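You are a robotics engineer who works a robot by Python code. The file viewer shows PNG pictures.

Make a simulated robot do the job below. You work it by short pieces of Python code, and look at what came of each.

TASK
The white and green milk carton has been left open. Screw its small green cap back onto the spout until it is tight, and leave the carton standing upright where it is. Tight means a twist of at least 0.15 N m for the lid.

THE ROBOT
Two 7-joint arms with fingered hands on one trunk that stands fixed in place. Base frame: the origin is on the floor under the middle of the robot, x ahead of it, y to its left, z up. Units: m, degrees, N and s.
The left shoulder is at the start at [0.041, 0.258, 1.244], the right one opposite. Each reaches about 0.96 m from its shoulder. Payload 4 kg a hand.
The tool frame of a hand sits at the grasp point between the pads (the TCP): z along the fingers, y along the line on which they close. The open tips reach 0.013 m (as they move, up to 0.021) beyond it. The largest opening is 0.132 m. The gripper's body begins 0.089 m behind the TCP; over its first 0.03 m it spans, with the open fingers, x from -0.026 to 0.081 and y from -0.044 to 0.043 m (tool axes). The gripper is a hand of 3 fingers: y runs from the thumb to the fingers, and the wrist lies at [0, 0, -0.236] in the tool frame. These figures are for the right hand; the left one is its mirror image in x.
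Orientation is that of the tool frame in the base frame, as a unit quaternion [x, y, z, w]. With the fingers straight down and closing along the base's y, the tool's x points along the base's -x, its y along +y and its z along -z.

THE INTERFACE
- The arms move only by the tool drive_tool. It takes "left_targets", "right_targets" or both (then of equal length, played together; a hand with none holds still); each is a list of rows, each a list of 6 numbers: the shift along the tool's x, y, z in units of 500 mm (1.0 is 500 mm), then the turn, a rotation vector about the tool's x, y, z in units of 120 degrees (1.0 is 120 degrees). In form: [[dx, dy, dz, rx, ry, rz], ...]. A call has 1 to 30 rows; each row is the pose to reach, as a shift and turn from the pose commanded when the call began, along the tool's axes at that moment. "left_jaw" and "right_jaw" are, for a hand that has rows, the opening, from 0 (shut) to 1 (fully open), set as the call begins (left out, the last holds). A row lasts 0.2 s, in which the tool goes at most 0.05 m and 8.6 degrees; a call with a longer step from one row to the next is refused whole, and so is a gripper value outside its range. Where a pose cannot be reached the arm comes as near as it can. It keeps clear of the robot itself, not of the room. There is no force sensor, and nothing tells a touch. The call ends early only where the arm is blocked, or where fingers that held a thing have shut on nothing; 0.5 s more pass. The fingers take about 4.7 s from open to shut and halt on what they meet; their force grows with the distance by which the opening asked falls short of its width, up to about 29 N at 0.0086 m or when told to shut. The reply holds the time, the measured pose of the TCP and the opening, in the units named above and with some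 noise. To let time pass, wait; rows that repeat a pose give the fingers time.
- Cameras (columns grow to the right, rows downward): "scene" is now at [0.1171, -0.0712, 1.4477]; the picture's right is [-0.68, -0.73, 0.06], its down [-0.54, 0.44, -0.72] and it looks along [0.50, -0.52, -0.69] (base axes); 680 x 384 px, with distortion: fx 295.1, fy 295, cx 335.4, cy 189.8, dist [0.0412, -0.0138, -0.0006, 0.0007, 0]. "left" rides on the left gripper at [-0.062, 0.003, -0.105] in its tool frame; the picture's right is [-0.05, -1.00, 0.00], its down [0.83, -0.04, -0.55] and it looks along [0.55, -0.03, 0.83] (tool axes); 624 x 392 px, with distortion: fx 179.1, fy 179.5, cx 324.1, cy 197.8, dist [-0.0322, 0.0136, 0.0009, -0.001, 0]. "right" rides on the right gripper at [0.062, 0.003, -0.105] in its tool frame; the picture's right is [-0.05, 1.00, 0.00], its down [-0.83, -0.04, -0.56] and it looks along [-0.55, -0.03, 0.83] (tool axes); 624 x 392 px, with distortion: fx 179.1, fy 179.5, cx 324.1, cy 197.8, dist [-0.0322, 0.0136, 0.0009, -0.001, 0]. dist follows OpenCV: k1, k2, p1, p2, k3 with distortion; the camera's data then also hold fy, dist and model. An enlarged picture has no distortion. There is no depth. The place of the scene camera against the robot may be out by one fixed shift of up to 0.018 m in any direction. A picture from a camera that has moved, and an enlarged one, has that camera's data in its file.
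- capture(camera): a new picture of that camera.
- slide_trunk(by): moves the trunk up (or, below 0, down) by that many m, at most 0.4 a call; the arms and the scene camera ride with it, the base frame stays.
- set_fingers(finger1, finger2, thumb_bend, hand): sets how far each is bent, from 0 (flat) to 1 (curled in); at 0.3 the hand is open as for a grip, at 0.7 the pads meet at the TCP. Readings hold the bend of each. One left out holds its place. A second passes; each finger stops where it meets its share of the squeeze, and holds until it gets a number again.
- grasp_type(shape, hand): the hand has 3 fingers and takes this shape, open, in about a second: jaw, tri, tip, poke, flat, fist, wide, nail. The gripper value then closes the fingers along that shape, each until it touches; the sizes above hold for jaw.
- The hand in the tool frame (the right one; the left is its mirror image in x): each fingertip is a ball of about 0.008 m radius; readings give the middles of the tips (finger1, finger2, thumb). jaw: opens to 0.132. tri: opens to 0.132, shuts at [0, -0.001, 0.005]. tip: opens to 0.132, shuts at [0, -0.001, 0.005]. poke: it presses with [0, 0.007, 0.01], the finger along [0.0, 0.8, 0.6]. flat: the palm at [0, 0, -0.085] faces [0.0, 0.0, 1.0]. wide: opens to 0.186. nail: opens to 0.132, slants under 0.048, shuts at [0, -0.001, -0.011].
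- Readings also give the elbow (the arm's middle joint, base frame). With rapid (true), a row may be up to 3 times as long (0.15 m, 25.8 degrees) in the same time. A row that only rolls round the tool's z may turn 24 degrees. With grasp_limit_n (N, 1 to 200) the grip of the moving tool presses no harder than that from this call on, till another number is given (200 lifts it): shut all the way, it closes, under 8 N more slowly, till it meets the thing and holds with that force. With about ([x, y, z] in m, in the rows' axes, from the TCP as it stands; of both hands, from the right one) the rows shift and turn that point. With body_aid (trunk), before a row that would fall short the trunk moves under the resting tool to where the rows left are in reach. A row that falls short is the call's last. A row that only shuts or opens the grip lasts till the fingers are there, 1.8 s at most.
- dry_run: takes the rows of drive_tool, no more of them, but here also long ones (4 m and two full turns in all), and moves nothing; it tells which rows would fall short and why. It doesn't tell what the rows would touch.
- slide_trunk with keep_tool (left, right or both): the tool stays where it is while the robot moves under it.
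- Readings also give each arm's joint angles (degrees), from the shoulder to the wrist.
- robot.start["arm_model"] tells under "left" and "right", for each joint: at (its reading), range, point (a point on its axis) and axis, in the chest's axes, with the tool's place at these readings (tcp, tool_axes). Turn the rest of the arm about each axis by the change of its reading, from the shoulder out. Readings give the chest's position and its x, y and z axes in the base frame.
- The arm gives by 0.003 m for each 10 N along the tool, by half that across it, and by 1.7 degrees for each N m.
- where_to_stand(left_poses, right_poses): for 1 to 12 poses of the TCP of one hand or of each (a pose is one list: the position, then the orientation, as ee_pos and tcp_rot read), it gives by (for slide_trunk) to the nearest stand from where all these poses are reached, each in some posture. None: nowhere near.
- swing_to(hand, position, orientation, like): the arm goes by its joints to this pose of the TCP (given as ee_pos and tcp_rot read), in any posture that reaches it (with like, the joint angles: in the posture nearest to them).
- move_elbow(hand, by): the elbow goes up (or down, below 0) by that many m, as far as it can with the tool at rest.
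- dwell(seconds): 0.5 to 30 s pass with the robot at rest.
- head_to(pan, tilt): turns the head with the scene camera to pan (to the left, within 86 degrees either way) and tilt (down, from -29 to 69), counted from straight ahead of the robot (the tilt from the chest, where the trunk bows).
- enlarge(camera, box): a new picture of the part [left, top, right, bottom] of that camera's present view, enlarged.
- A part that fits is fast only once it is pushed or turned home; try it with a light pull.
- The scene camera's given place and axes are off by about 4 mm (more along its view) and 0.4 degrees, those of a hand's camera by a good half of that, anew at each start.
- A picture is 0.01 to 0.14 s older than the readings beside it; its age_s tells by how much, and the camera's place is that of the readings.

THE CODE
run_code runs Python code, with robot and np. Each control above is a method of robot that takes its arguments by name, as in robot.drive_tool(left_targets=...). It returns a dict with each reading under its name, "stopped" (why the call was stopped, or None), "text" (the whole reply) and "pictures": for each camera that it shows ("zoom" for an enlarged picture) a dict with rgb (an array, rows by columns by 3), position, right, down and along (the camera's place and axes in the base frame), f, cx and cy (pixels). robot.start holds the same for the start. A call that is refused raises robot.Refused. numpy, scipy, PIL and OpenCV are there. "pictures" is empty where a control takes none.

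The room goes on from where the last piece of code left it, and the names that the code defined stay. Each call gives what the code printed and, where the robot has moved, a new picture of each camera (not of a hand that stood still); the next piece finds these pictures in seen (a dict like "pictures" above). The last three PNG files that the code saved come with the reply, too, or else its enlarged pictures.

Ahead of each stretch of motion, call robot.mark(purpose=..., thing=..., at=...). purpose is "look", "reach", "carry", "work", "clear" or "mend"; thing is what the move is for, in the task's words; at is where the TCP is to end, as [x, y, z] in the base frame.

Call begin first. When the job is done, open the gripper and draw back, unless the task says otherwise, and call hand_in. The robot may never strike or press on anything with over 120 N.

Request:
begin()

```text
The code runs in /workdir/runs/start0.
time: 0.0
left_ee_pos: [0.4831, -0.0856, 1.2342]
left_tcp_rot: [0.0, 1.0, 0.0, 0.0]
left_gripper_width: 0.1315
left_shape: jaw
left_bend: [0.3, 0.3, 0.3]
left_fingertips: [[-0.0116, 0.0743, 0.0045], [0.0123, 0.0742, 0.0049], [0.0, -0.0747, 0.0041]]
left_joint angles: [118.7, 5.1, -87.9, 66.5, -69.9, 102.7, -26.0]
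left_elbow: [0.3514, 0.2549, 1.3796]
right_ee_pos: [0.3045, -0.3832, 1.2978]
right_tcp_rot: [0.0, 1.0, 0.0, 0.0]
right_gripper_width: 0.132
right_shape: jaw
right_bend: [0.3, 0.3, 0.3]
right_fingertips: [[0.0117, 0.0742, 0.0052], [-0.0117, 0.0739, 0.0046], [-0.0002, -0.0745, 0.0041]]
right_joint angles: [31.1, 117.7, 5.7, 112.4, -52.3, 108.2, 113.6]
right_elbow: [0.0017, -0.5576, 1.4036]
trunk travel left (down, up): [-0.274, 0.188]
chest position: [0.0043, -0.0032, 1.2478]
chest axes: [[0.9955, -0.0002, -0.0946], [0.0004, 1.0, 0.002], [0.0946, -0.002, 0.9955]]
head pan, tilt: [-43.0, 39.5]
at 0 s; pictures: scene, right, left
```

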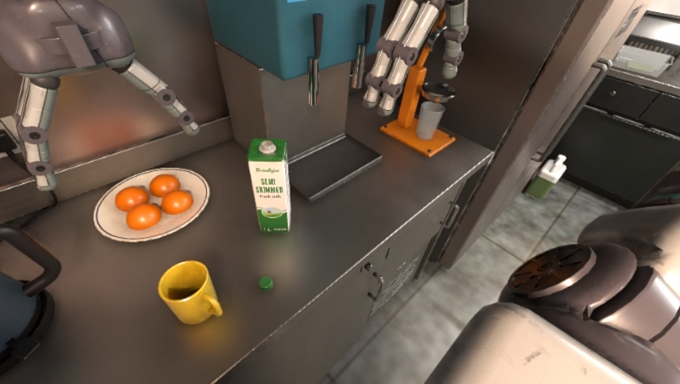

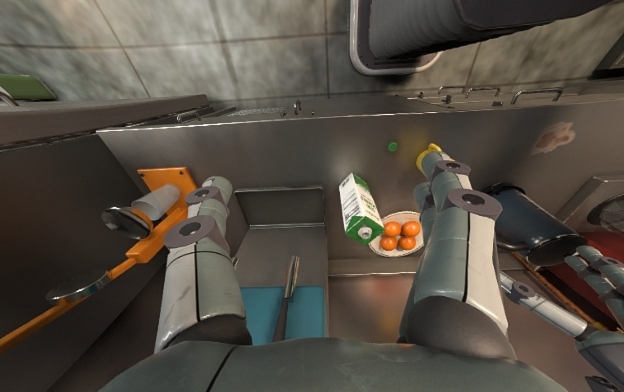

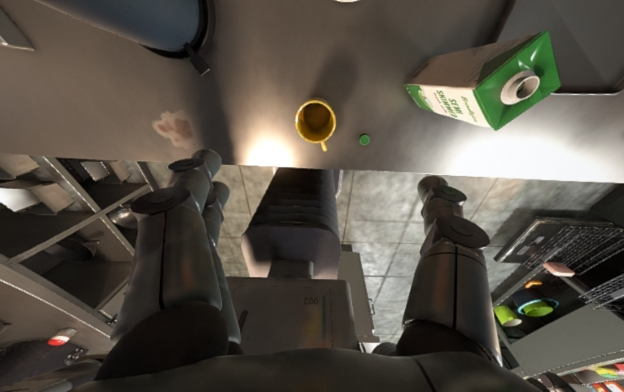

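```python
import json, numpy as np
from PIL import Image
S=robot.start
print(S.keys())
print(S['arm_model'])
for k,p in S['pictures'].items():
    print(k,{a:b for a,b in p.items() if a!='rgb'})
r1=robot.enlarge(camera='scene',box=[220,125,320,245])
r2=robot.enlarge(camera='scene',box=[236,258,296,308])
r3=robot.enlarge(camera='left',box=[395,15,575,145])
for r in (r1,r2,r3):
    print({a:(b if a!='rgb' else b.shape) for a,b in r['pictures']['zoom'].items()})
```

```text
dict_keys(['stopped', 'text', 'time', 'left_ee_pos', 'left_tcp_rot', 'left_gripper_width', 'left_shape', 'left_bend', 'left_fingertips', 'left_joint angles', 'left_elbow', 'right_ee_pos', 'right_tcp_rot', 'right_gripper_width', 'right_shape', 'right_bend', 'right_fingertips', 'right_joint angles', 'right_elbow', 'trunk travel left (down, up)', 'chest position', 'chest axes', 'head pan, tilt', 'pictures', 'arm_model'])
{'left': {'at': [118.7, 5.15, -87.93, 66.52, -69.92, 102.67, -25.95], 'range': [[-66.0, 170.0], [-23.0, 147.0], [-147.0, 147.0], [2.0, 144.0], [-164.0, 164.0], [-115.0, 115.0], [-172.0, 172.0]], 'point': [[0.0365, 0.1871, 0.0003], [0.0365, 0.2606, 0.0001], [0.1254, 0.2699, 0.0491], [0.3347, 0.26, 0.1658], [0.4072, 0.1707, 0.2099], [0.451, -0.0798, 0.2707], [0.4563, -0.08, 0.216]], 'axis': [[-0.0002, -1.0, 0.002], [-0.4827, 0.0018, 0.8758], [-0.8723, -0.0905, -0.4806], [0.4852, -0.0378, -0.8736], [-0.4034, 0.8767, -0.262], [0.8952, 0.4374, 0.0853], [-0.0963, 0.003, 0.9953]], 'slides': [False, False, False, False, False, False, False], 'tcp': [0.4738, -0.0805, 0.0355], 'tool_axes': [[-0.9954, 0.0003, -0.0963], [0.0005, 1.0, -0.0029], [0.0963, -0.003, -0.9953]]}, 'right': {'at': [31.05, 117.74, 5.69, 112.42, -52.26, 108.19, 113.59], 'range': [[-66.0, 170.0], [-23.0, 147.0], [-147.0, 147.0], [2.0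, 144.0], [-164.0, 164.0], [-115.0, 115.0], [-172.0, 172.0]], 'point': [[0.0364, -0.1822, 0.001], [0.0364, -0.2557, 0.0012], [0.0118, -0.3458, 0.0419], [-0.0202, -0.5546, 0.1556], [0.0822, -0.5344, 0.2212], [0.2682, -0.3782, 0.3181], [0.2735, -0.3784, 0.2634]], 'axis': [[-0.0002, -1.0, 0.002], [-0.8553, -0.0009, -0.5182], [-0.2414, -0.8842, 0.3998], [-0.5411, 0.4646, 0.701], [0.8367, 0.3809, 0.3935], [-0.3978, 0.9166, -0.0413], [0.0963, -0.0031, -0.9953]], 'slides': [False, False, False, False, False, False, False], 'tcp': [0.2909, -0.379, 0.0829], 'tool_axes': [[-0.9953, 0.0004, -0.0963], [0.0007, 1.0, -0.003], [0.0963, -0.0031, -0.9953]]}}
scene {'position': array([ 0.1171, -0.0712,  1.4477]), 'right': array([-0.679 , -0.7314,  0.0631]), 'down': array([-0.5363,  0.4355, -0.723 ]), 'along': array([ 0.5014, -0.5247, -0.688 ]), 'f': 295.1, 'cx': 335.4, 'cy': 189.8, 'fy': 295.0, 'dist': array([ 0.0412, -0.0138, -0.0006,  0.0007,  0.    ]), 'model': 'radial', 'age_s': 0.048}
right {'position': array([ 0.2435, -0.381 ,  1.4045]), 'right': array([0.0527, 0.9986, 0.001 ]), 'down': array([ 0.8304, -0.0444,  0.5555]), 'along': array([ 0.5547, -0.0284, -0.8315]), 'f': 179.1, 'cx': 324.1, 'cy': 197.8, 'fy': 179.5, 'dist': array([-0.0322,  0.0136,  0.0009, -0.001 ,  0.    ]), 'model': 'radial', 'age_s': 0.037}
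left {'position': array([ 0.5441, -0.0831,  1.339 ]), 'right': array([ 0.0518, -0.9987, -0.0014]), 'down': array([-0.8302, -0.0438,  0.5557]), 'along': array([-0.555 , -0.0277, -0.8314]), 'f': 179.1, 'cx': 324.1, 'cy': 197.8, 'fy': 179.5, 'dist': array([-0.0322,  0.0136,  0.0009, -0.001 ,  0.    ]), 'model': 'radial', 'age_s': 0.028}
{'position': array([ 0.1171, -0.0712,  1.4477]), 'right': array([-0.679 , -0.7314,  0.0631]), 'down': array([-0.5363,  0.4355, -0.723 ]), 'along': array([ 0.5014, -0.5247, -0.688 ]), 'f': 947.8, 'cx': 548.9, 'cy': 207.6, 'age_s': 0.048, 'rgb': (385, 680, 3)}
{'position': array([ 0.1171, -0.0712,  1.4477]), 'right': array([-0.679 , -0.7314,  0.0631]), 'down': array([-0.5363,  0.4355, -0.723 ]), 'along': array([ 0.5014, -0.5247, -0.688 ]), 'f': 2288.2, 'cx': 875.2, 'cy': -526.4, 'age_s': 0.048, 'rgb': (385, 680, 3)}
{'position': array([ 0.5441, -0.0831,  1.339 ]), 'right': array([ 0.0518, -0.9987, -0.0014]), 'down': array([-0.8302, -0.0438,  0.5557]), 'along': array([-0.555 , -0.0277, -0.8314]), 'f': 521.1, 'cx': -162.0, 'cy': 543.0, 'age_s': 0.028, 'rgb': (388, 624, 3)}
at 0 s; pictures: 002_zoom.png, 003_zoom.png, 004_zoom.png
```

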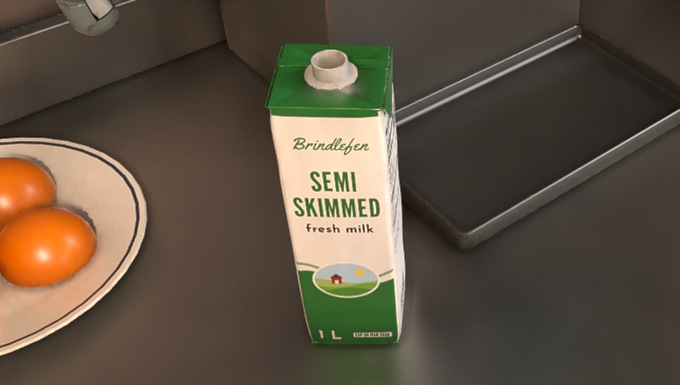

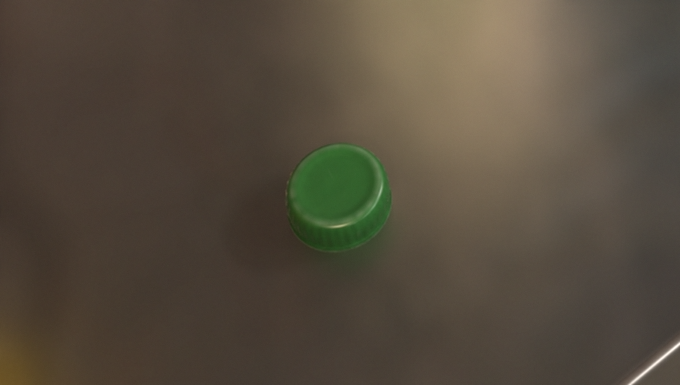

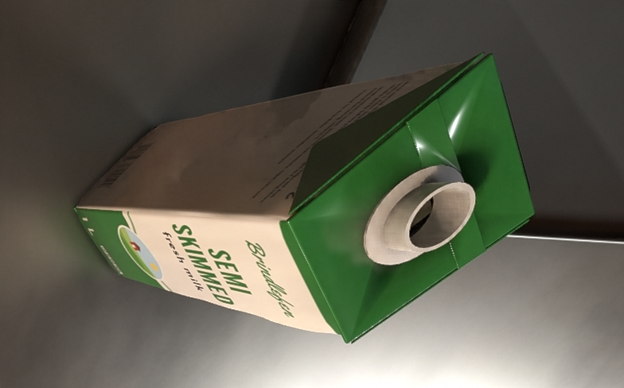

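```python
Z={}
Z['s_cart']=r1['pictures']['zoom'];Z['s_cap']=r2['pictures']['zoom'];Z['l_cart']=r3['pictures']['zoom']
def zoom(name,cam,box):
    r=robot.enlarge(camera=cam,box=box); Z[name]=r['pictures']['zoom']; 
    print(name,{a:Z[name][a] for a in ('f','cx','cy')},Z[name]['rgb'].shape)
    return Z[name]
zoom('s_top','scene',[240,130,300,170])
zoom('r_cart','right',[325,165,405,250])
zoom('l_top','left',[465,25,575,135])
```

```text
s_top {'f': 2839.6, 'cx': 967.1, 'cy': 574.1} (385, 680, 3)
r_cart {'f': 813.2, 'cx': 124.5, 'cy': 149.8} (388, 624, 3)
l_top {'f': 617.8, 'cx': -374.0, 'cy': 607.8} (388, 624, 3)
at 0 s; pictures: 005_zoom.png, 006_zoom.png, 007_zoom.png
```

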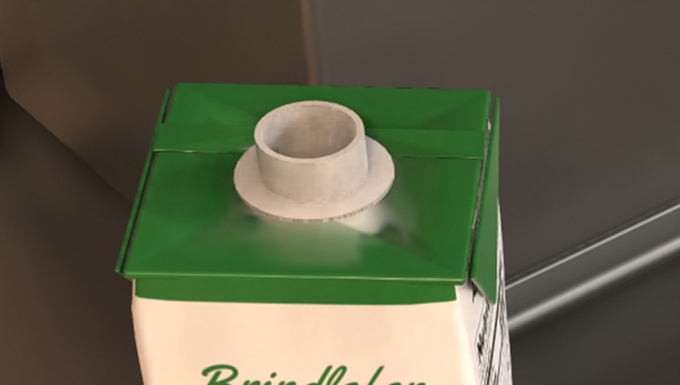

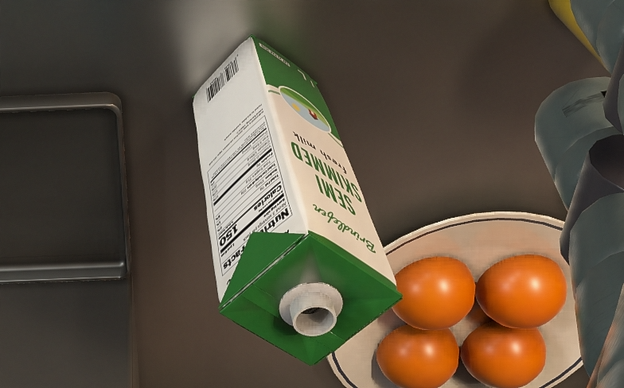

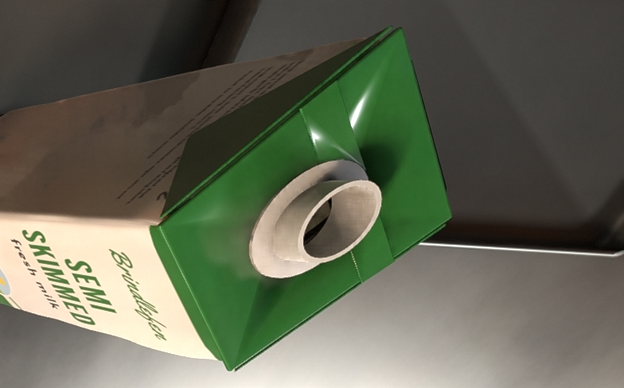

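```python
zoom('l_cap','left',[330,118,400,162])
zoom('r_cap','right',[360,125,430,169])
zoom('r_top','right',[335,208,400,250])
```

```text
l_cap {'f': 1549.7, 'cx': -46.3, 'cy': 697.8} (388, 624, 3)
r_cap {'f': 1544.0, 'cx': -307.2, 'cy': 636.6} (388, 624, 3)
r_top {'f': 1647.2, 'cx': -90.3, 'cy': -93.9} (388, 624, 3)
at 0 s; pictures: 008_zoom.png, 009_zoom.png, 010_zoom.png
```

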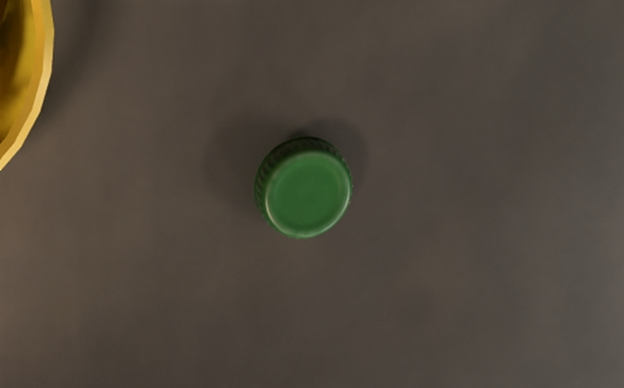

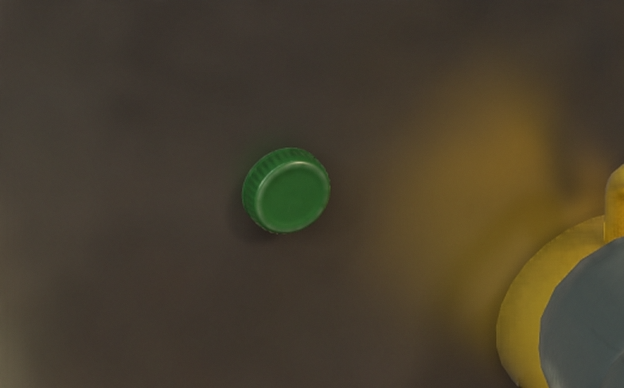

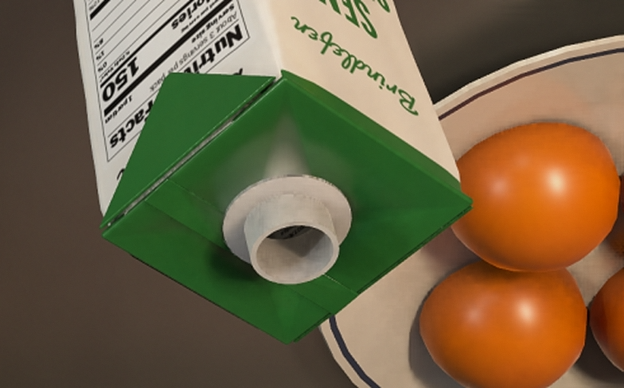

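```python
import cv2
from scipy.spatial.transform import Rotation as Rot
from scipy.optimize import least_squares
np.set_printoptions(precision=4,suppress=True)
def ray(p,u,v):
    if 'dist' in p and p.get('dist') is not None:
        K=np.array([[p['f'],0,p['cx']],[0,p.get('fy',p['f']),p['cy']],[0,0,1.]])
        x,y=cv2.undistortPoints(np.array([[[u,v]]],float),K,np.array(p['dist'],float))[0,0]
    else:
        x=(u-p['cx'])/p['f'];y=(v-p['cy'])/p['f']
    d=x*np.array(p['right'])+y*np.array(p['down'])+np.array(p['along'])
    return np.array(p['position']),d/np.linalg.norm(d)
def proj(p,X):
    X=np.atleast_2d(X)-np.array(p['position'])
    c=np.stack([X@p['right'],X@p['down'],X@p['along']],1)
    if 'dist' in p and p.get('dist') is not None:
        K=np.array([[p['f'],0,p['cx']],[0,p.get('fy',p['f']),p['cy']],[0,0,1.]])
        return cv2.projectPoints(c,np.zeros(3),np.zeros(3),K,np.array(p['dist'],float))[0][:,0]
    return np.stack([p['cx']+p['f']*c[:,0]/c[:,2],p['cy']+p['f']*c[:,1]/c[:,2]],1)
def tri(obs):
    A=np.zeros((3,3));b=np.zeros(3);R=[]
    for n,u,v in obs:
        o,d=ray(Z[n] if isinstance(n,str) else n,u,v);M=np.eye(3)-np.outer(d,d);A+=M;b+=M@o;R.append((o,M))
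    X=np.linalg.solve(A,b)
    return X,np.array([np.linalg.norm(M@(X-o)) for o,M in R])
def onz(n,u,v,z):
    o,d=ray(Z[n] if isinstance(n,str) else n,u,v);return o+d*(z-o[2])/d[2]
pts={
'cap':[('l_cap',308,193),('r_cap',292.5,196.5),('s_cap',335,185)],
'spout':[('l_top',341.5,220.5),('r_top',294.5,253.5),('s_top',309,129.5)],
'topFL':[('l_top',158,226),('r_top',471,203),('s_top',124,274)],
'topFR':[('l_top',229,368),('r_top',283,78),('s_top',467,281)],
'topBR':[('l_top',451,218),('r_top',104,236),('s_top',489,91)],
'topBL':[('l_top',400,28),('r_top',288,343),('s_top',177,83)],
'botFL':[('l_cart',75,208),('r_cart',317,82),('s_cart',312,343)],
'botFR':[('l_cart',119,279),('r_cart',252,37),('s_cart',398,343)],
}
for k,o in pts.items():
    print(k,*tri(o),'| hands only',*tri(o[:2]))
```

```text
cap [ 0.4188 -0.1935  0.89  ] [0.0051 0.0056 0.009 ] | hands only [ 0.4214 -0.1889  0.8893] [0.0023 0.0023]
spout [ 0.5451 -0.3067  1.1123] [0.0041 0.0055 0.0074] | hands only [ 0.5478 -0.302   1.1136] [0.0017 0.0017]
topFL [ 0.5411 -0.2603  1.1004] [0.0041 0.0053 0.0076] | hands only [ 0.5439 -0.2556  1.1018] [0.0011 0.0011]
topFR [ 0.4986 -0.3106  1.0998] [0.0042 0.0057 0.0077] | hands only [ 0.5018 -0.3057  1.1006] [0.0015 0.0015]
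topBR [ 0.548  -0.3524  1.1011] [0.0039 0.0053 0.0073] | hands only [ 0.5507 -0.3479  1.1023] [0.0016 0.0016]
topBL [ 0.591  -0.3025  1.1007] [0.0043 0.0054 0.0078] | hands only [ 0.5935 -0.2979  1.1022] [0.0015 0.0015]
botFL [ 0.5405 -0.2605  0.8798] [0.005  0.0059 0.009 ] | hands only [ 0.5431 -0.2561  0.8804] [0.0026 0.0026]
botFR [ 0.4976 -0.3086  0.8831] [0.0037 0.0052 0.0082] | hands only [ 0.5002 -0.3045  0.8847] [0.0006 0.0006]
at 0 s; pictures: none, as the robot has not moved
```

```python
for k in ('scene','left','right'): Z[k+'0']=S['pictures'][k]
zoom('s_disp','scene',[190,0,480,205])
zoom('r_disp','right',[200,170,400,350])
zoom('l_mug','left',[275,88,385,158])
```

```text
s_disp {'f': 561.8, 'cx': 340.9, 'cy': 355.9} (385, 680, 3)
r_disp {'f': 381.1, 'cx': 363.6, 'cy': 59.8} (388, 624, 3)
l_mug {'f': 973.7, 'cx': 278.5, 'cy': 604.9} (388, 624, 3)
at 0 s; pictures: 011_zoom.png, 012_zoom.png, 013_zoom.png
```

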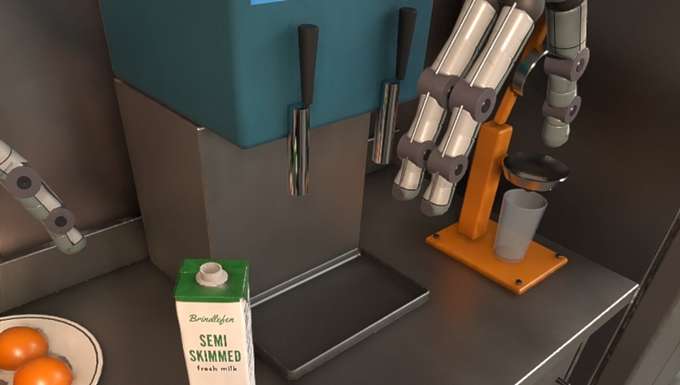

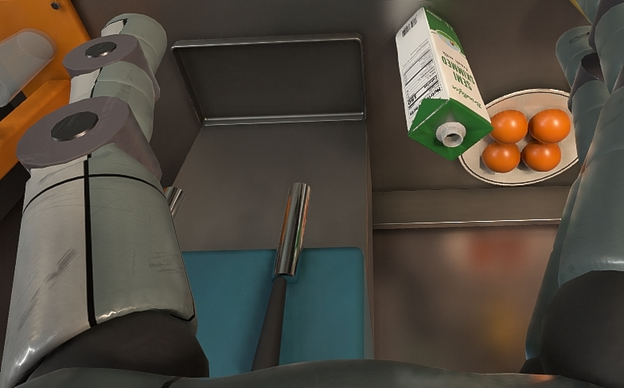

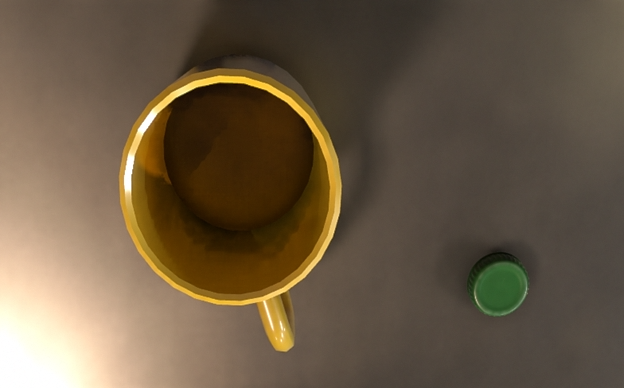

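```python
zoom('s_mug','scene',[140,245,290,335])
zoom('s_left','scene',[0,0,330,200])
zoom('s_rhand','scene',[340,0,520,125])
```

```text
s_mug {'f': 1268.3, 'cx': 850.6, 'cy': -234.2} (385, 680, 3)
s_left {'f': 576.0, 'cx': 663.7, 'cy': 364.9} (385, 680, 3)
s_rhand {'f': 921.2, 'cx': 49.5, 'cy': 583.7} (385, 680, 3)
at 0 s; pictures: 014_zoom.png, 015_zoom.png, 016_zoom.png
```

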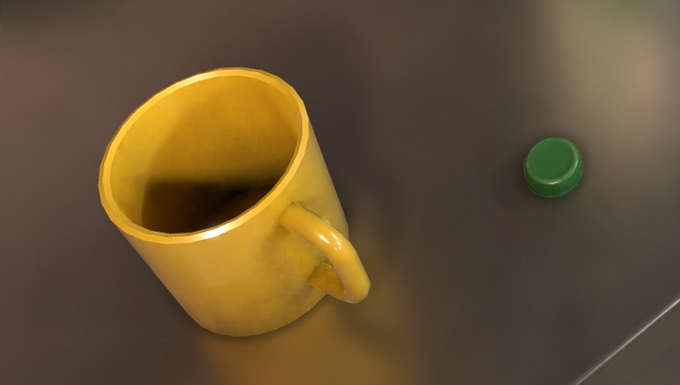

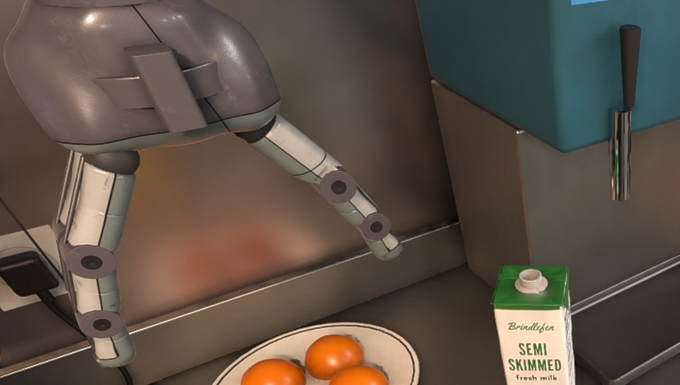

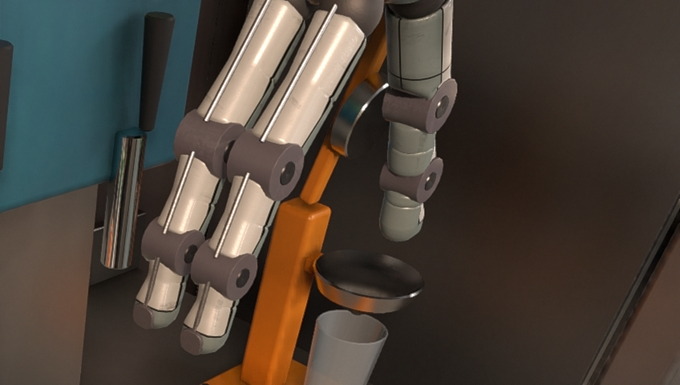

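```python
pts.update({
'teal':[('r_disp',362,250),('s_disp',243,147)],
'tapbot':[('r_disp',301,186),('s_disp',298,192)],
'taptop':[('r_disp',286,277),('s_disp',300,105)],
'trayFL':[('r_disp',359,35),('s_disp',290,374)],
'trayFR':[('r_disp',173,43),('s_disp',428,291)],
})
def camof(n): return {'s':'scene','l':'left','r':'right'}[n[0]]
def adj(p,x):
    q=dict(p);R=Rot.from_rotvec(x[3:6]).as_matrix()
    q['position']=np.array(p['position'])+x[:3]
    for a in('right','down','along'): q[a]=R@np.array(p[a])
    return q
names=list(pts)
def res(x):
    C={'scene':x[:6],'left':x[6:12],'right':x[12:18]};r=[]
    for i,k in enumerate(names):
        X=x[18+3*i:21+3*i]
        for n,u,v in pts[k]:
            sig=1.5 if k in('cap','spout') else 2.5
            r+=list((proj(adj(Z[n],C[camof(n)]),X)[0]-[u,v])/sig)
    r+=list(x[:3]/0.009)+list(x[3:6]/np.radians(.3))
    for j in(6,12): r+=list(x[j:j+3]/0.0015)+list(x[j+3:j+6]/np.radians(.18))
    return np.array(r)
x0=np.r_[np.zeros(18),np.concatenate([tri(pts[k])[0] for k in names])]
sol=least_squares(res,x0,x_scale=0.001);x=sol.x
print(sol.cost)
for j in (0,6,12):print(x[j:j+3],np.degrees(x[j+3:j+6]))
P={k:x[18+3*i:21+3*i] for i,k in enumerate(names)}
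for k in P:print(k,P[k])
CAL={'scene':x[:6],'left':x[6:12],'right':x[12:18]}
A=lambda n:adj(Z[n],CAL[camof(n)])
print('mug rim',tri([(A('l_mug'),231,186),(A('s_mug'),204,156)]))
print('handle',tri([(A('l_mug'),284,350),(A('s_mug'),360,265)]))
for z in(0.97,):print(onz(A('l_mug'),120,190,z),onz(A('l_mug'),342,190,z))
print('kettle',onz(A('left0'),205,20,0.9),onz(A('left0'),205,70,0.89),onz(A('scene0'),58,268,1.08))
print('edge',onz(A('left0'),300,168,0.877),onz(A('left0'),600,182,0.877))
```

```text
7.067873115788004
[0.004  0.0122 0.0053] [ 0.1932 -0.0339 -0.1696]
[-0.0007  0.0004 -0.0002] [ 0.0593  0.1014 -0.0151]
[ 0.0006 -0.0007  0.    ] [-0.1314 -0.119   0.0117]
cap [ 0.4214 -0.1894  0.8897]
spout [ 0.5477 -0.3026  1.1136]
topFL [ 0.5438 -0.2561  1.1017]
topFR [ 0.5012 -0.3066  1.1011]
topBR [ 0.5505 -0.3485  1.1023]
topBL [ 0.5933 -0.2986  1.1021]
botFL [ 0.5431 -0.2568  0.88  ]
botFR [ 0.5001 -0.3049  0.8835]
teal [ 0.6244 -0.4036  1.1878]
tapbot [ 0.6146 -0.4753  1.1149]
taptop [ 0.6117 -0.4746  1.2205]
trayFL [ 0.5429 -0.4044  0.8937]
trayFR [ 0.5363 -0.6905  0.9048]
mug rim (array([ 0.4732, -0.068 ,  0.9674]), array([0.0005, 0.0005]))
handle (array([ 0.4052, -0.0927,  0.9414]), array([0.0015, 0.0015]))
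[ 0.4703 -0.0293  0.97  ] [ 0.4744 -0.1079  0.97  ]
kettle [0.6211 0.1358 0.9   ] [0.5473 0.1651 0.89  ] [0.5163 0.0451 1.08  ]
edge [ 0.3304 -0.0251  0.877 ] [ 0.3336 -0.9008  0.877 ]
at 0 s; pictures: none, as the robot has not moved
```

```python
def circ(c,r,n=90,R=None):
    t=np.linspace(0,2*np.pi,n);v=np.stack([r*np.cos(t),r*np.sin(t),0*t],1)
    if R is not None: v=v@R.T
    return np.array(c)+v
def crop(p,box,s=4,curves=(),gamma=1.0,grid=True):
    l,t,r,b=box
    im=np.array(p['rgb'])[t:b,l:r].astype(float)/255
    im=(255*im**gamma).astype(np.uint8)
    im=cv2.resize(im,None,fx=s,fy=s,interpolation=cv2.INTER_CUBIC).copy()
    for c in curves:
        q=(proj(p,c)-[l,t]+0.5)*s-0.5
        for u,v in q: cv2.circle(im,(int(round(u)),int(round(v))),1,(255,0,0),-1)
    if grid:
        for u in range((l+19)//20*20,r,20):
            X=int((u-l+.5)*s);cv2.line(im,(X,0),(X,8),(255,255,0),1);cv2.putText(im,str(u),(X-12,20),0,0.35,(255,255,0),1)
        for v in range((t+19)//20*20,b,20):
            Y=int((v-t+.5)*s);cv2.line(im,(0,Y),(8,Y),(255,255,0),1);cv2.putText(im,str(v),(10,Y+4),0,0.35,(255,255,0),1)
    return im
def save(name,ims):
    h=max(i.shape[0] for i in ims)
    Image.fromarray(np.hstack([np.pad(i,((0,h-i.shape[0]),(0,4),(0,0))) for i in ims])).save(name)
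save('a.png',[crop(Z['s_cap'],(275,135,405,265),4,gamma=.6),crop(Z['l_cap'],(240,125,370,255),4,gamma=.6),crop(Z['r_cap'],(225,125,355,255),4,gamma=.6)])
save('b.png',[crop(Z['s_top'],(225,85,405,235),3),crop(Z['l_top'],(230,145,410,295),3),crop(Z['r_top'],(200,155,380,305),3)])
```

```text
at 0 s; pictures: a.png, b.png
```

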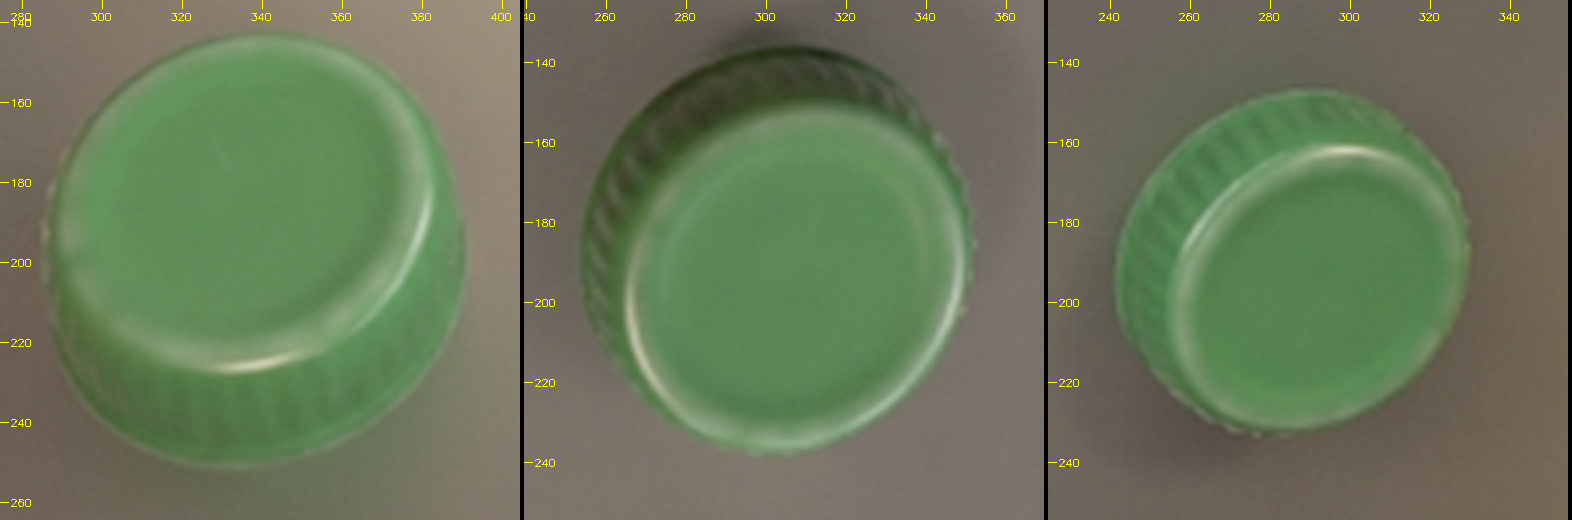

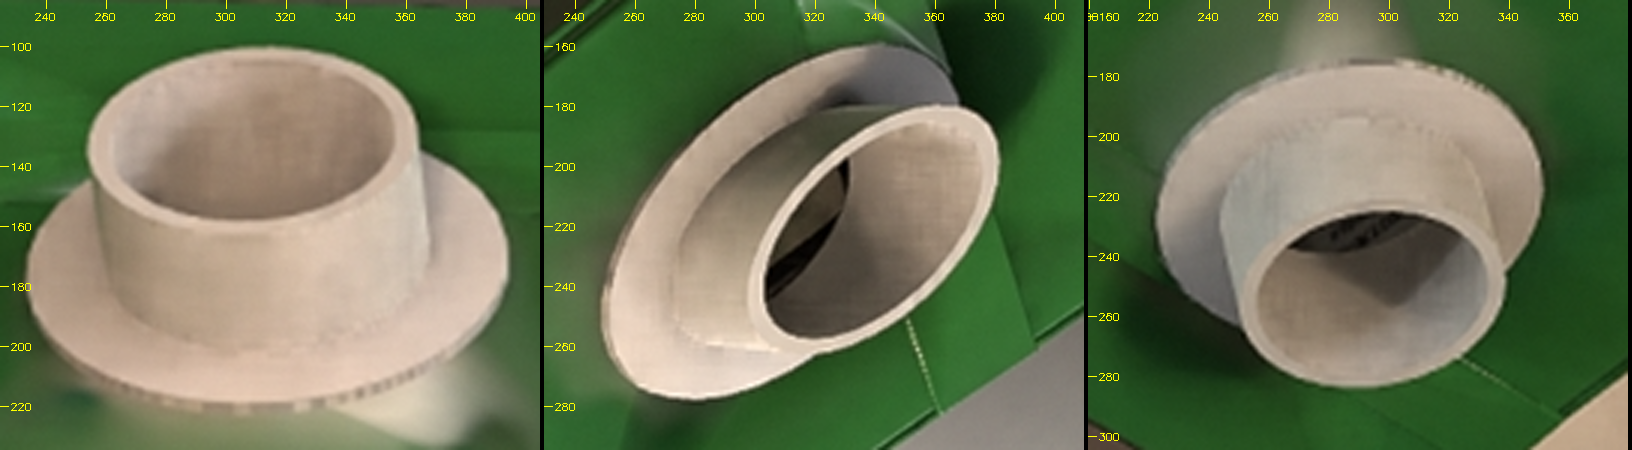

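```python
def unc(pl,box,s,off): return np.array([[(u-off+.5)/s-.5+box[0],(v+.5)/s-.5+box[1]] for u,v in pl])
def cdist(p,c,r,uv,R=None):
    q=proj(p,circ(c,r,361,R));out=[];cc=proj(p,np.array(c))[0]
    for w in uv:
        i=np.argmin(np.linalg.norm(q[:-1]-w,axis=1));t=q[i+1]-q[i-1 if i else -2];n=np.array([t[1],-t[0]]);n/=np.linalg.norm(n)
        if n@(q[i]-cc)<0:n=-n
        out.append(n@(w-q[i]))
    return np.array(out)
capobs={'s_cap':(unc([(55,200),(100,108),(170,55),(262,34),(350,58),(410,120)],(275,135),4,0),unc([(70,365),(130,438),(230,468),(340,440),(430,365),(466,260)],(275,135),4,0)),
'l_cap':(unc([(690,433),(770,453),(870,423),(945,345),(972,250)],(240,125),4,524),unc([(597,330),(580,250),(610,150),(690,70),(790,45),(880,72)],(240,125),4,524)),
'r_cap':(unc([(1220,422),(1290,432),(1380,398),(1450,320),(1468,245)],(225,125),4,1048),unc([(1135,350),(1115,275),(1145,180),(1220,112),(1310,89),(1380,108)],(225,125),4,1048))}
def f(x):
    r=[]
    for i,(n,(top,bot)) in enumerate(capobs.items()):
        d=x[6+2*i:8+2*i]
        r+=list(cdist(A(n),x[:3],x[3],top+d))+list(cdist(A(n),x[:3]-[0,0,x[5]],x[4],bot+d))+list(d*.3)
    return np.array(r)
s=least_squares(f,np.r_[P['cap'],.0135,.0145,.011,np.zeros(6)],x_scale=[1e-3]*6+[1]*6);print(s.x,s.cost)
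spobs={'s_top':(unc([(88,150),(130,85),(270,46),(380,76),(418,130),(380,197),(240,233),(130,208)],(225,85),3,0),unc([(27,275),(80,362),(250,404),(430,362),(508,260),(475,185)],(225,85),3,0)),
'l_top':(unc([(748,300),(790,193),(850,133),(935,105),(998,162),(960,255),(880,328),(805,354)],(230,145),3,544),unc([(607,320),(660,187),(760,88),(880,45),(690,399),(770,380)],(230,145),3,544)),
'r_top':(unc([(1241,305),(1290,225),(1385,199),(1470,223),(1505,283),(1460,358),(1360,387),(1275,362)],(200,155),3,1088),unc([(1160,220),(1230,105),(1380,64),(1490,100),(1542,185),(1195,298)],(200,155),3,1088))}
def f2(x):
    r=[]
    for i,(n,(top,bot)) in enumerate(spobs.items()):
        d=x[6+2*i:8+2*i]
        r+=list(cdist(A(n),x[:3],x[3],top+d))+list(cdist(A(n),x[:3]-[0,0,x[5]],x[4],bot+d))+list(d*.3)
    return np.array(r)
s2=least_squares(f2,np.r_[P['spout'],.011,.017,.011,np.zeros(6)],x_scale=[1e-3]*6+[1]*6);print(s2.x,s2.cost)
```

```text
[ 0.4214 -0.1896  0.8897  0.0125  0.0135  0.0103  0.022  -0.5009  1.5701
 -0.4188  0.8045  0.5642] 9.001249013070668
[ 0.5475 -0.3025  1.1131  0.0109  0.0161  0.0101  0.0136  0.6241  0.0044
 -0.9954 -0.0155 -0.6158] 5.381170143488845
at 0 s; pictures: none, as the robot has not moved
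```

```python
AM=S['arm_model'];last=S
def fk(h,q,rd=None):
    rd=rd or last
    m=AM[h];R=np.eye(3);t=np.zeros(3);pp=[]
    for i in range(7):
        p=np.array(m['point'][i]);a=np.array(m['axis'][i]);a=a/np.linalg.norm(a)
        pp.append(R@p+t)
        Ri=Rot.from_rotvec(a*np.radians(q[i]-m['at'][i])).as_matrix()
        t=t+R@(p-Ri@p);R=R@Ri
    C=np.array(rd['chest axes']).T;c=np.array(rd['chest position'])
    return C@(R@np.array(m['tcp'])+t)+c, C@R@np.array(m['tool_axes']).T, np.array(pp)@C.T+c
def ik(h,pos,Rm,q0):
    lo,hi=np.array(AM[h]['range']).T.copy();lo[6]=-900;hi[6]=900
    def f(q):
        p,R,_=fk(h,q);return np.r_[(p-pos)*1000,np.degrees(Rot.from_matrix(R@Rm.T).as_rotvec())*3,(q-q0)*0.02]
    s=least_squares(f,np.clip(q0,lo+.01,hi-.01),bounds=(lo,hi));return s.x,np.abs(s.fun[:6]).max()
R0=Rot.from_quat([0,1,0,0]).as_matrix()
def Rdown(psi): return R0@Rot.from_euler('z',psi,degrees=True).as_matrix()
q=np.array(S['right_joint angles']);print(fk('right',q))
for pos,psi in [([.36,-.3,1.1],-60),([.4214,-.19,.95],-120),([.4214,-.19,.897],-120),([.46,-.27,1.1],-190),([.5475,-.3025,1.125],-250)]:
    q,e=ik('right',np.array(pos),Rdown(psi),q);print(pos,psi,q.round(0),round(e,2),fk('right',q)[2][3])
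def Rleft(pitch,yaw=-40.5):
    a=np.radians(yaw);b=np.radians(pitch)
    z=np.array([np.cos(a)*np.cos(b),np.sin(a)*np.cos(b),-np.sin(b)]);y=np.array([-np.sin(a),np.cos(a),0]);return np.stack([np.cross(y,z),y,z],1)
q=np.array(S['left_joint angles'])
for pos,pt in [([.47,-.13,1.18],60),([.47,-.2,1.1],35),([.547,-.302,1.04],15),([.547,-.302,1.04],0)]:
    q,e=ik('left',np.array(pos),Rleft(pt),q);print(pos,pt,q.round(0),round(e,2),fk('left',q)[2][3])
qq=lambda R:list(Rot.from_matrix(R).as_quat())
print(robot.where_to_stand(left_poses=[[.547,-.302,1.04]+qq(Rleft(12))],right_poses=[[.4214,-.19,.897]+qq(Rdown(-120)),[.5475,-.3025,1.125]+qq(Rdown(-250))])['text'])
```

```text
(array([ 0.3017, -0.3826,  1.3023]), array([[-0.9999,  0.0011,  0.003 ],
       [ 0.0011,  1.    , -0.001 ],
       [-0.003 , -0.001 , -0.9999]]), array([[ 0.0406, -0.1854,  1.245 ],
       [ 0.0405, -0.2589,  1.245 ],
       [ 0.0199, -0.3491,  1.2876],
       [-0.0014, -0.5582,  1.4033],
       [ 0.1067, -0.5382,  1.4591],
       [ 0.301 , -0.3823,  1.5386],
       [ 0.3012, -0.3823,  1.4836]]))
[0.36, -0.3, 1.1] -60 [ -4. 117.  15. 126. -66.  78.  69.] 0.01 [ 0.0961 -0.5579  1.3997]
[0.4214, -0.19, 0.95] -120 [-46. 141.  34. 115. -71.  54.  24.] 0.01 [ 0.2705 -0.4593  1.3978]
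[0.4214, -0.19, 0.897] -120 [-52. 144.  32. 112. -75.  48.  27.] 0.0 [ 0.2947 -0.4453  1.3757]
[0.46, -0.27, 1.1] -190 [-36. 124.  44. 107. -67.  80. -61.] 0.01 [ 0.1941 -0.5288  1.3863]
[0.5475, -0.3025, 1.125] -250 [ -45.  129.   51.   87.  -66.   85. -133.] 0.01 [ 0.2335 -0.5057  1.3801]
[0.47, -0.13, 1.18] 60 [114.  16. -86.  96. -91.  74. -47.] 0.01 [0.3583 0.3186 1.3537]
[0.47, -0.2, 1.1] 35 [ 102.   11.  -90.  108. -133.   62.  -20.] 0.01 [0.3774 0.2935 1.2868]
[0.547, -0.302, 1.04] 15 [ 112.  -14. -116.   88. -164.   50.   25.] 0.06 [0.354  0.1492 1.326 ]
[0.547, -0.302, 1.04] 0 [ 119.  -23. -124.   87. -164.   59.   40.] 20.05 [0.3242 0.1004 1.3517]
by: 0.0
at 0 s; pictures: scene
```

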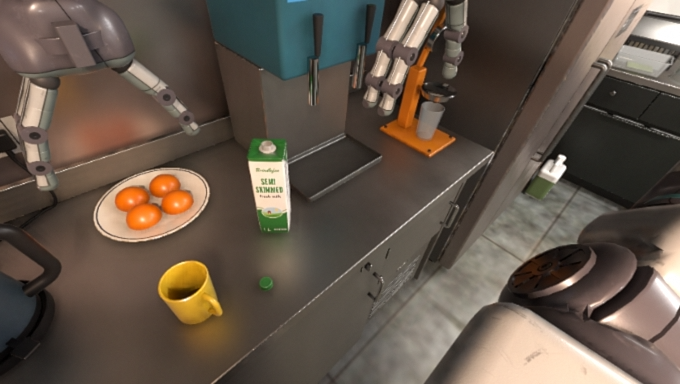

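```python
from scipy.interpolate import CubicSpline, PchipInterpolator
CMD={'left':[np.array([.4831,-.0856,1.2342]),R0.copy()],'right':[np.array([.3045,-.3832,1.2978]),R0.copy()]}
def rows(h,poses):
    p0,Ra=CMD[h]
    return [[float(v) for v in np.r_[Ra.T@(np.array(p)-p0)/0.5,np.degrees(Rot.from_matrix(Ra.T@R).as_rotvec())/120]] for p,R in poses]
def dry(**kw):
    try:
        r=robot.dry_run(**{h+'_targets':rows(h,v) for h,v in kw.items()});print(r['text'])
    except robot.Refused as e: print('REF',e)
dry(right=[([.35,-.3,1.08],Rdown(-60)),([.4214,-.19,.95],Rdown(-120)),([.4214,-.19,.897],Rdown(-120))])
for pt in (0,15,25):
    dry(left=[([.46,-.15,1.17],Rleft(60,-20)),([.46,-.225,1.08],Rleft(pt+10)),([.547,-.302,1.04],Rleft(pt))])
```

```text
every row is in reach
right fingertips at the last pose, as now bent (base frame): [[0.363, -0.237, 0.894], [0.351, -0.216, 0.894], [0.486, -0.152, 0.895]]
left hand would fall short: row 3 (row 3: the arm would meet the robot's body; short by 0.115 m and 10.0 degrees; another posture of the arm reaches the last pose; with body_aid the robot looks for a place from which the rows are in reach)
left fingertips at the last pose, as now bent (base frame): [[0.597, -0.247, 1.054], [0.597, -0.247, 1.03], [0.5, -0.36, 1.042]]
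every row is in reach
left fingertips at the last pose, as now bent (base frame): [[0.599, -0.249, 1.052], [0.595, -0.245, 1.029], [0.499, -0.36, 1.041]]
every row is in reach
left fingertips at the last pose, as now bent (base frame): [[0.601, -0.25, 1.051], [0.593, -0.244, 1.029], [0.499, -0.36, 1.04]]
at 0 s; pictures: scene
```

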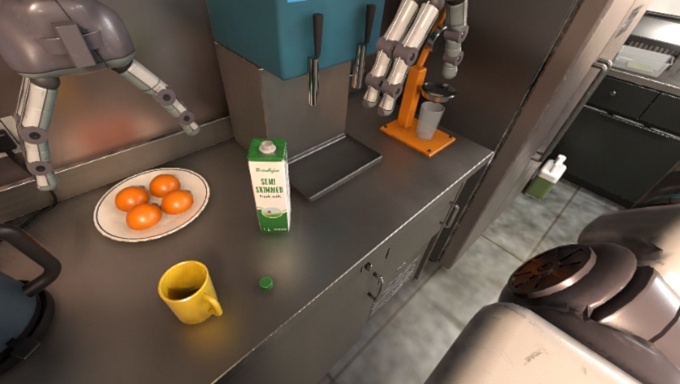

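```python
def prof(n,a=0.2):
    t=np.linspace(0,1,2001);v=np.clip(np.minimum(t,1-t)/a,0,1);s=np.cumsum(v);s=(s-s[0])/(s[-1]-s[0])
    return np.interp(np.arange(1,n+1)/n,t,s)
def bez(cp,s):
    from math import comb
    cp=np.array(cp,float);n=len(cp)-1;t=np.linspace(0,1,400)
    B=sum(comb(n,i)*((1-t)**(n-i)*t**i)[:,None]*cp[i] for i in range(n+1))
    L=np.r_[0,np.cumsum(np.linalg.norm(np.diff(B,axis=0),axis=1))]
    if L[-1]<1e-9: return np.repeat(cp[:1],len(s),0)
    return np.stack([np.interp(s*L[-1],L,B[:,k]) for k in range(3)],1)
def slerp(Ra,Rb,s):
    w=Rot.from_matrix(Ra.T@Rb).as_rotvec();return [Ra@Rot.from_rotvec(w*k).as_matrix() for k in s]
def show(r,hs=('left','right')):
    print('t',r['time'],'stopped',r['stopped'])
    for h in hs:
        Rm=Rot.from_quat(r[h+'_tcp_rot']).as_matrix()
        print(h,r[h+'_ee_pos'],'err mm',((np.array(r[h+'_ee_pos'])-CMD[h][0])*1000).round(1),'rot err',np.degrees(Rot.from_matrix(CMD[h][1].T@Rm).as_rotvec()).round(2),'w',r[h+'_gripper_width'])
        print('   tips',r[h+'_fingertips'],'q',r[h+'_joint angles'],'elbow',r[h+'_elbow'])
def go(left=None,right=None,quiet=False,**kw):
    global last
    T={h:v for h,v in(('left',left),('right',right)) if v is not None}
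    r=robot.drive_tool(**{h+'_targets':rows(h,v) for h,v in T.items()},**kw)
    for h,v in T.items(): CMD[h]=[np.array(v[-1][0],float),v[-1][1]]
    last=r
    if r['stopped']: print(r['text'])
    if not quiet: show(r,list(T))
    return r
n=22;s_=prof(n)
CAP=np.array([.4214,-.1896,.8897])
pr=list(zip(bez([CMD['right'][0],[.385,-.25,1.05],[CAP[0],CAP[1],.94]],s_),[Rdown(-140*k) for k in s_]))
pl=list(zip(bez([CMD['left'][0],[.45,-.02,1.15]],s_),slerp(R0,Rleft(25),s_)))
d=robot.dry_run(left_targets=rows('left',pl),right_targets=rows('right',pr));print(d['text'])
if 'every row is in reach' in d['text']:
    robot.mark(purpose='reach',thing='small green cap',at=[.4214,-.1896,.898])
    r=go(left=pl,right=pr,right_jaw=0.33)
    print(r['text'])
```

```text
every row is in reach
left fingertips at the last pose, as now bent (base frame): [[0.504, 0.032, 1.161], [0.496, 0.038, 1.139], [0.402, -0.078, 1.15]]
right fingertips at the last pose, as now bent (base frame): [[0.383, -0.254, 0.937], [0.364, -0.238, 0.937], [0.469, -0.132, 0.938]]
t 5.5 stopped None
left [0.4476, -0.0185, 1.1504] err mm [-2.4  1.5  0.4] rot err [ 0.06 -0.13  0.16] w 0.1315
   tips [[-0.0116, 0.0743, 0.0045], [0.0123, 0.0742, 0.0049], [0.0, -0.0747, 0.0041]] q [109.8, 48.8, -91.3, 138.4, -135.5, 53.1, -19.5] elbow [0.2792, 0.4919, 1.3066]
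right [0.4208, -0.1881, 0.942] err mm [-0.6  1.5  2. ] rot err [ 0.22 -0.08  0.24] w 0.0439
   tips [[0.0114, 0.0293, 0.0053], [-0.0124, 0.0292, 0.0046], [-0.0007, -0.0308, 0.004]] q [-46.9, 139.9, 35.0, 115.2, -72.5, 54.3, 5.7] elbow [0.2711, -0.46, 1.3871]
time: 5.5
left_ee_pos: [0.4476, -0.0185, 1.1504]
left_tcp_rot: [0.293, 0.79, -0.186, 0.505]
left_gripper_width: 0.1315
left_shape: jaw
left_bend: [0.3, 0.3, 0.3]
left_fingertips: [[-0.0116, 0.0743, 0.0045], [0.0123, 0.0742, 0.0049], [0.0, -0.0747, 0.0041]]
left_joint angles: [109.8, 48.8, -91.3, 138.4, -135.5, 53.1, -19.5]
left_elbow: [0.2792, 0.4919, 1.3066]
right_ee_pos: [0.4208, -0.1881, 0.942]
right_tcp_rot: [0.939, -0.344, 0.0, -0.002]
right_gripper_width: 0.0439
right_shape: jaw
right_bend: [0.57, 0.57, 0.57]
right_fingertips: [[0.0114, 0.0293, 0.0053], [-0.0124, 0.0292, 0.0046], [-0.0007, -0.0308, 0.004]]
right_joint angles: [-46.9, 139.9, 35.0, 115.2, -72.5, 54.3, 5.7]
right_elbow: [0.2711, -0.46, 1.3871]
left joints allow a turn about the tool's z of: [230.0, -270.0]
right joints allow a turn about the tool's z of: [170.0, -180.0]
trunk travel left (down, up): [-0.274, 0.188]
chest position: [0.0047, -0.0013, 1.2476]
chest axes: [[0.9955, 0.0, -0.0947], [0.0, 1.0, 0.0002], [0.0947, -0.0002, 0.9955]]
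head pan, tilt: [-43.0, 39.5]
at 6 s; pictures: scene, right, left
```

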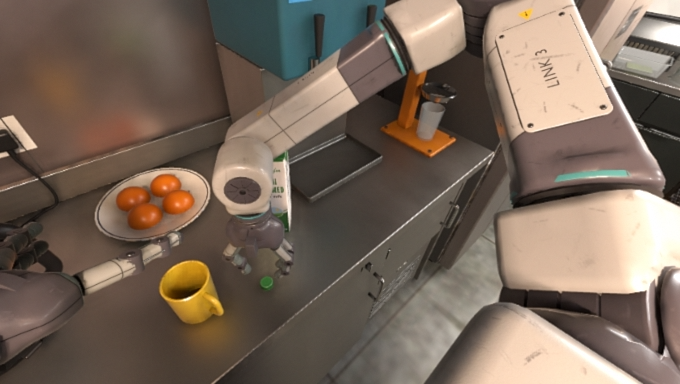

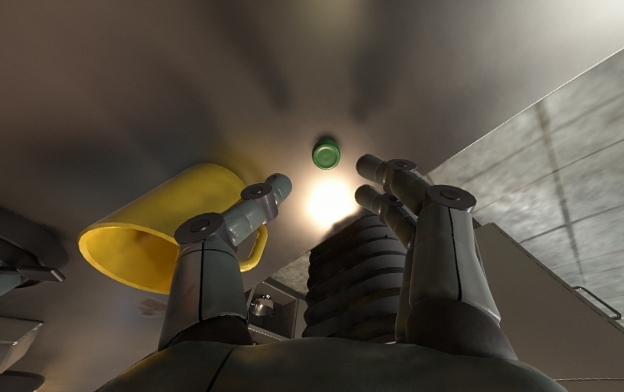

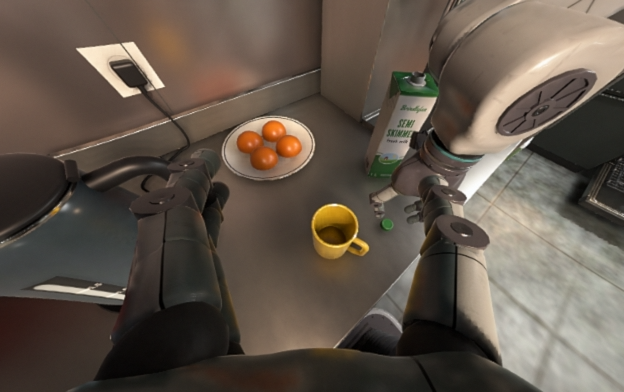

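```python
for k in seen: Z[k+'1']=seen[k]
zoom('r_cap1','right',[260,125,400,215])
zoom('s_cap1','scene',[215,225,315,300])
zoom('l_cap1','left',[360,185,440,238])
for n in('r_cap1','s_cap1','l_cap1'):print(n,Z[n]['position'],Z[n]['along'])
```

```text
r_cap1 {'f': 766.4, 'cx': 285.8, 'cy': 314.4} (388, 624, 3)
s_cap1 {'f': 1520.5, 'cx': 700.6, 'cy': -180.5} (385, 680, 3)
l_cap1 {'f': 1297.8, 'cx': -244.5, 'cy': 94.3} (388, 624, 3)
r_cap1 [ 0.466  -0.2308  1.0473] [-0.4044  0.3826 -0.8307]
s_cap1 [ 0.1175 -0.0685  1.448 ] [ 0.5015 -0.5258 -0.6871]
l_cap1 [0.3974 0.0295 1.2502] [ 0.3773 -0.3596 -0.8535]
at 6 s; pictures: 027_zoom.png, 028_zoom.png, 029_zoom.png
```

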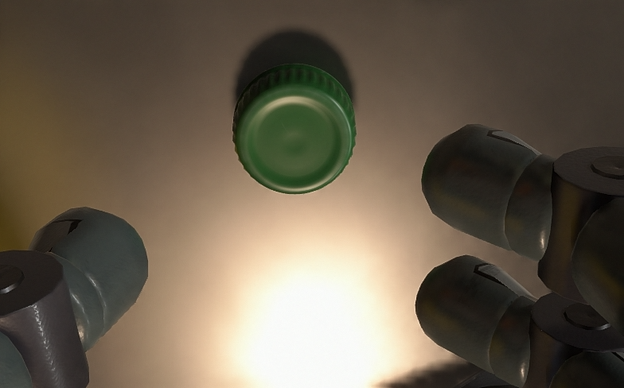

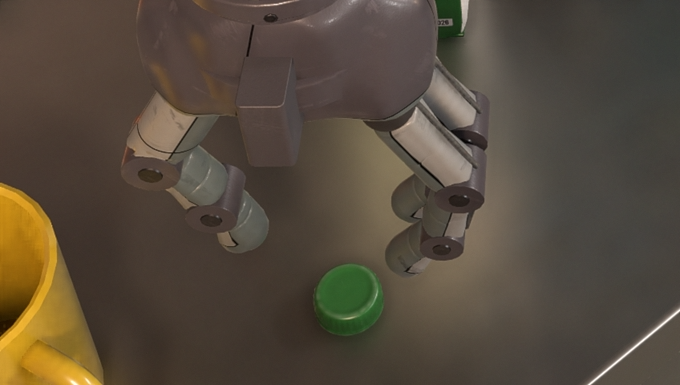

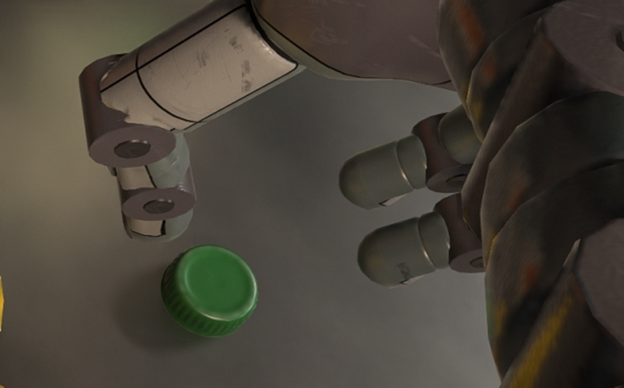

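```python
def avg(n=8,cam='scene'):
    rs=[robot.capture(camera=cam) for _ in range(n)];o={}
    for h in('left','right'):
        if h+'_ee_pos' not in rs[0]: print(rs[0].keys());return
        p=np.array([r[h+'_ee_pos'] for r in rs]);q=Rot.from_quat([r[h+'_tcp_rot'] for r in rs]);t=np.array([r[h+'_fingertips'] for r in rs])
        o[h]=dict(p=p.mean(0),sp=p.std(0),R=q.mean().as_matrix(),sr=np.degrees((q.mean().inv()*q).as_rotvec().std(0)),tips=t.mean(0),st=t.std(0).max(),q=np.mean([r[h+'_joint angles'] for r in rs],0),w=np.mean([r[h+'_gripper_width'] for r in rs]))
    o['t']=rs[-1]['time']
    return o
o=avg(5);print(o)
def sph(p,c,r):
    d=np.array(c)-p['position'];L=np.linalg.norm(d);d/=L;a=np.cross(d,[.3,.5,.8]);a/=np.linalg.norm(a);b=np.cross(d,a)
    return circ(np.array(c)-d*r*r/L,r*np.sqrt(1-r*r/L/L),60,np.stack([a,b,d],1))
def tipsW(r,h): return np.array(r[h+'_ee_pos'])+np.array(r[h+'_fingertips'])@Rot.from_quat(r[h+'_tcp_rot']).as_matrix().T
def Rc(p): return np.stack([p['right'],p['down'],p['along']],1)
MC={c:np.r_[Rc(Z[c+'0']).T@CAL[c][:3],Rc(Z[c+'0']).T@CAL[c][3:]] for c in CAL}
def adjm(p,m): return adj(p,np.r_[Rc(p)@m[:3],Rc(p)@m[3:]])
A=lambda n:adjm(Z[n],MC[camof(n)])
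RD1=last
ims=[]
for n,b in(('r_cap1',(20,40,560,370)),('s_cap1',(190,150,460,350)),('l_cap1',(110,120,450,350))):
    p=A(n);im=crop(p,b,2 if n[0]=='r' else 3,[sph(p,c,.008) for c in tipsW(last,'right')]+[circ(CAP,.0125),circ(CAP-[0,0,.0103],.0135)],gamma=.6);Image.fromarray(im).save(n+'.png')
```

```text
dict_keys(['stopped', 'text', 'taken', 'pictures'])
None
at 6 s; pictures: r_cap1.png, s_cap1.png, l_cap1.png
```

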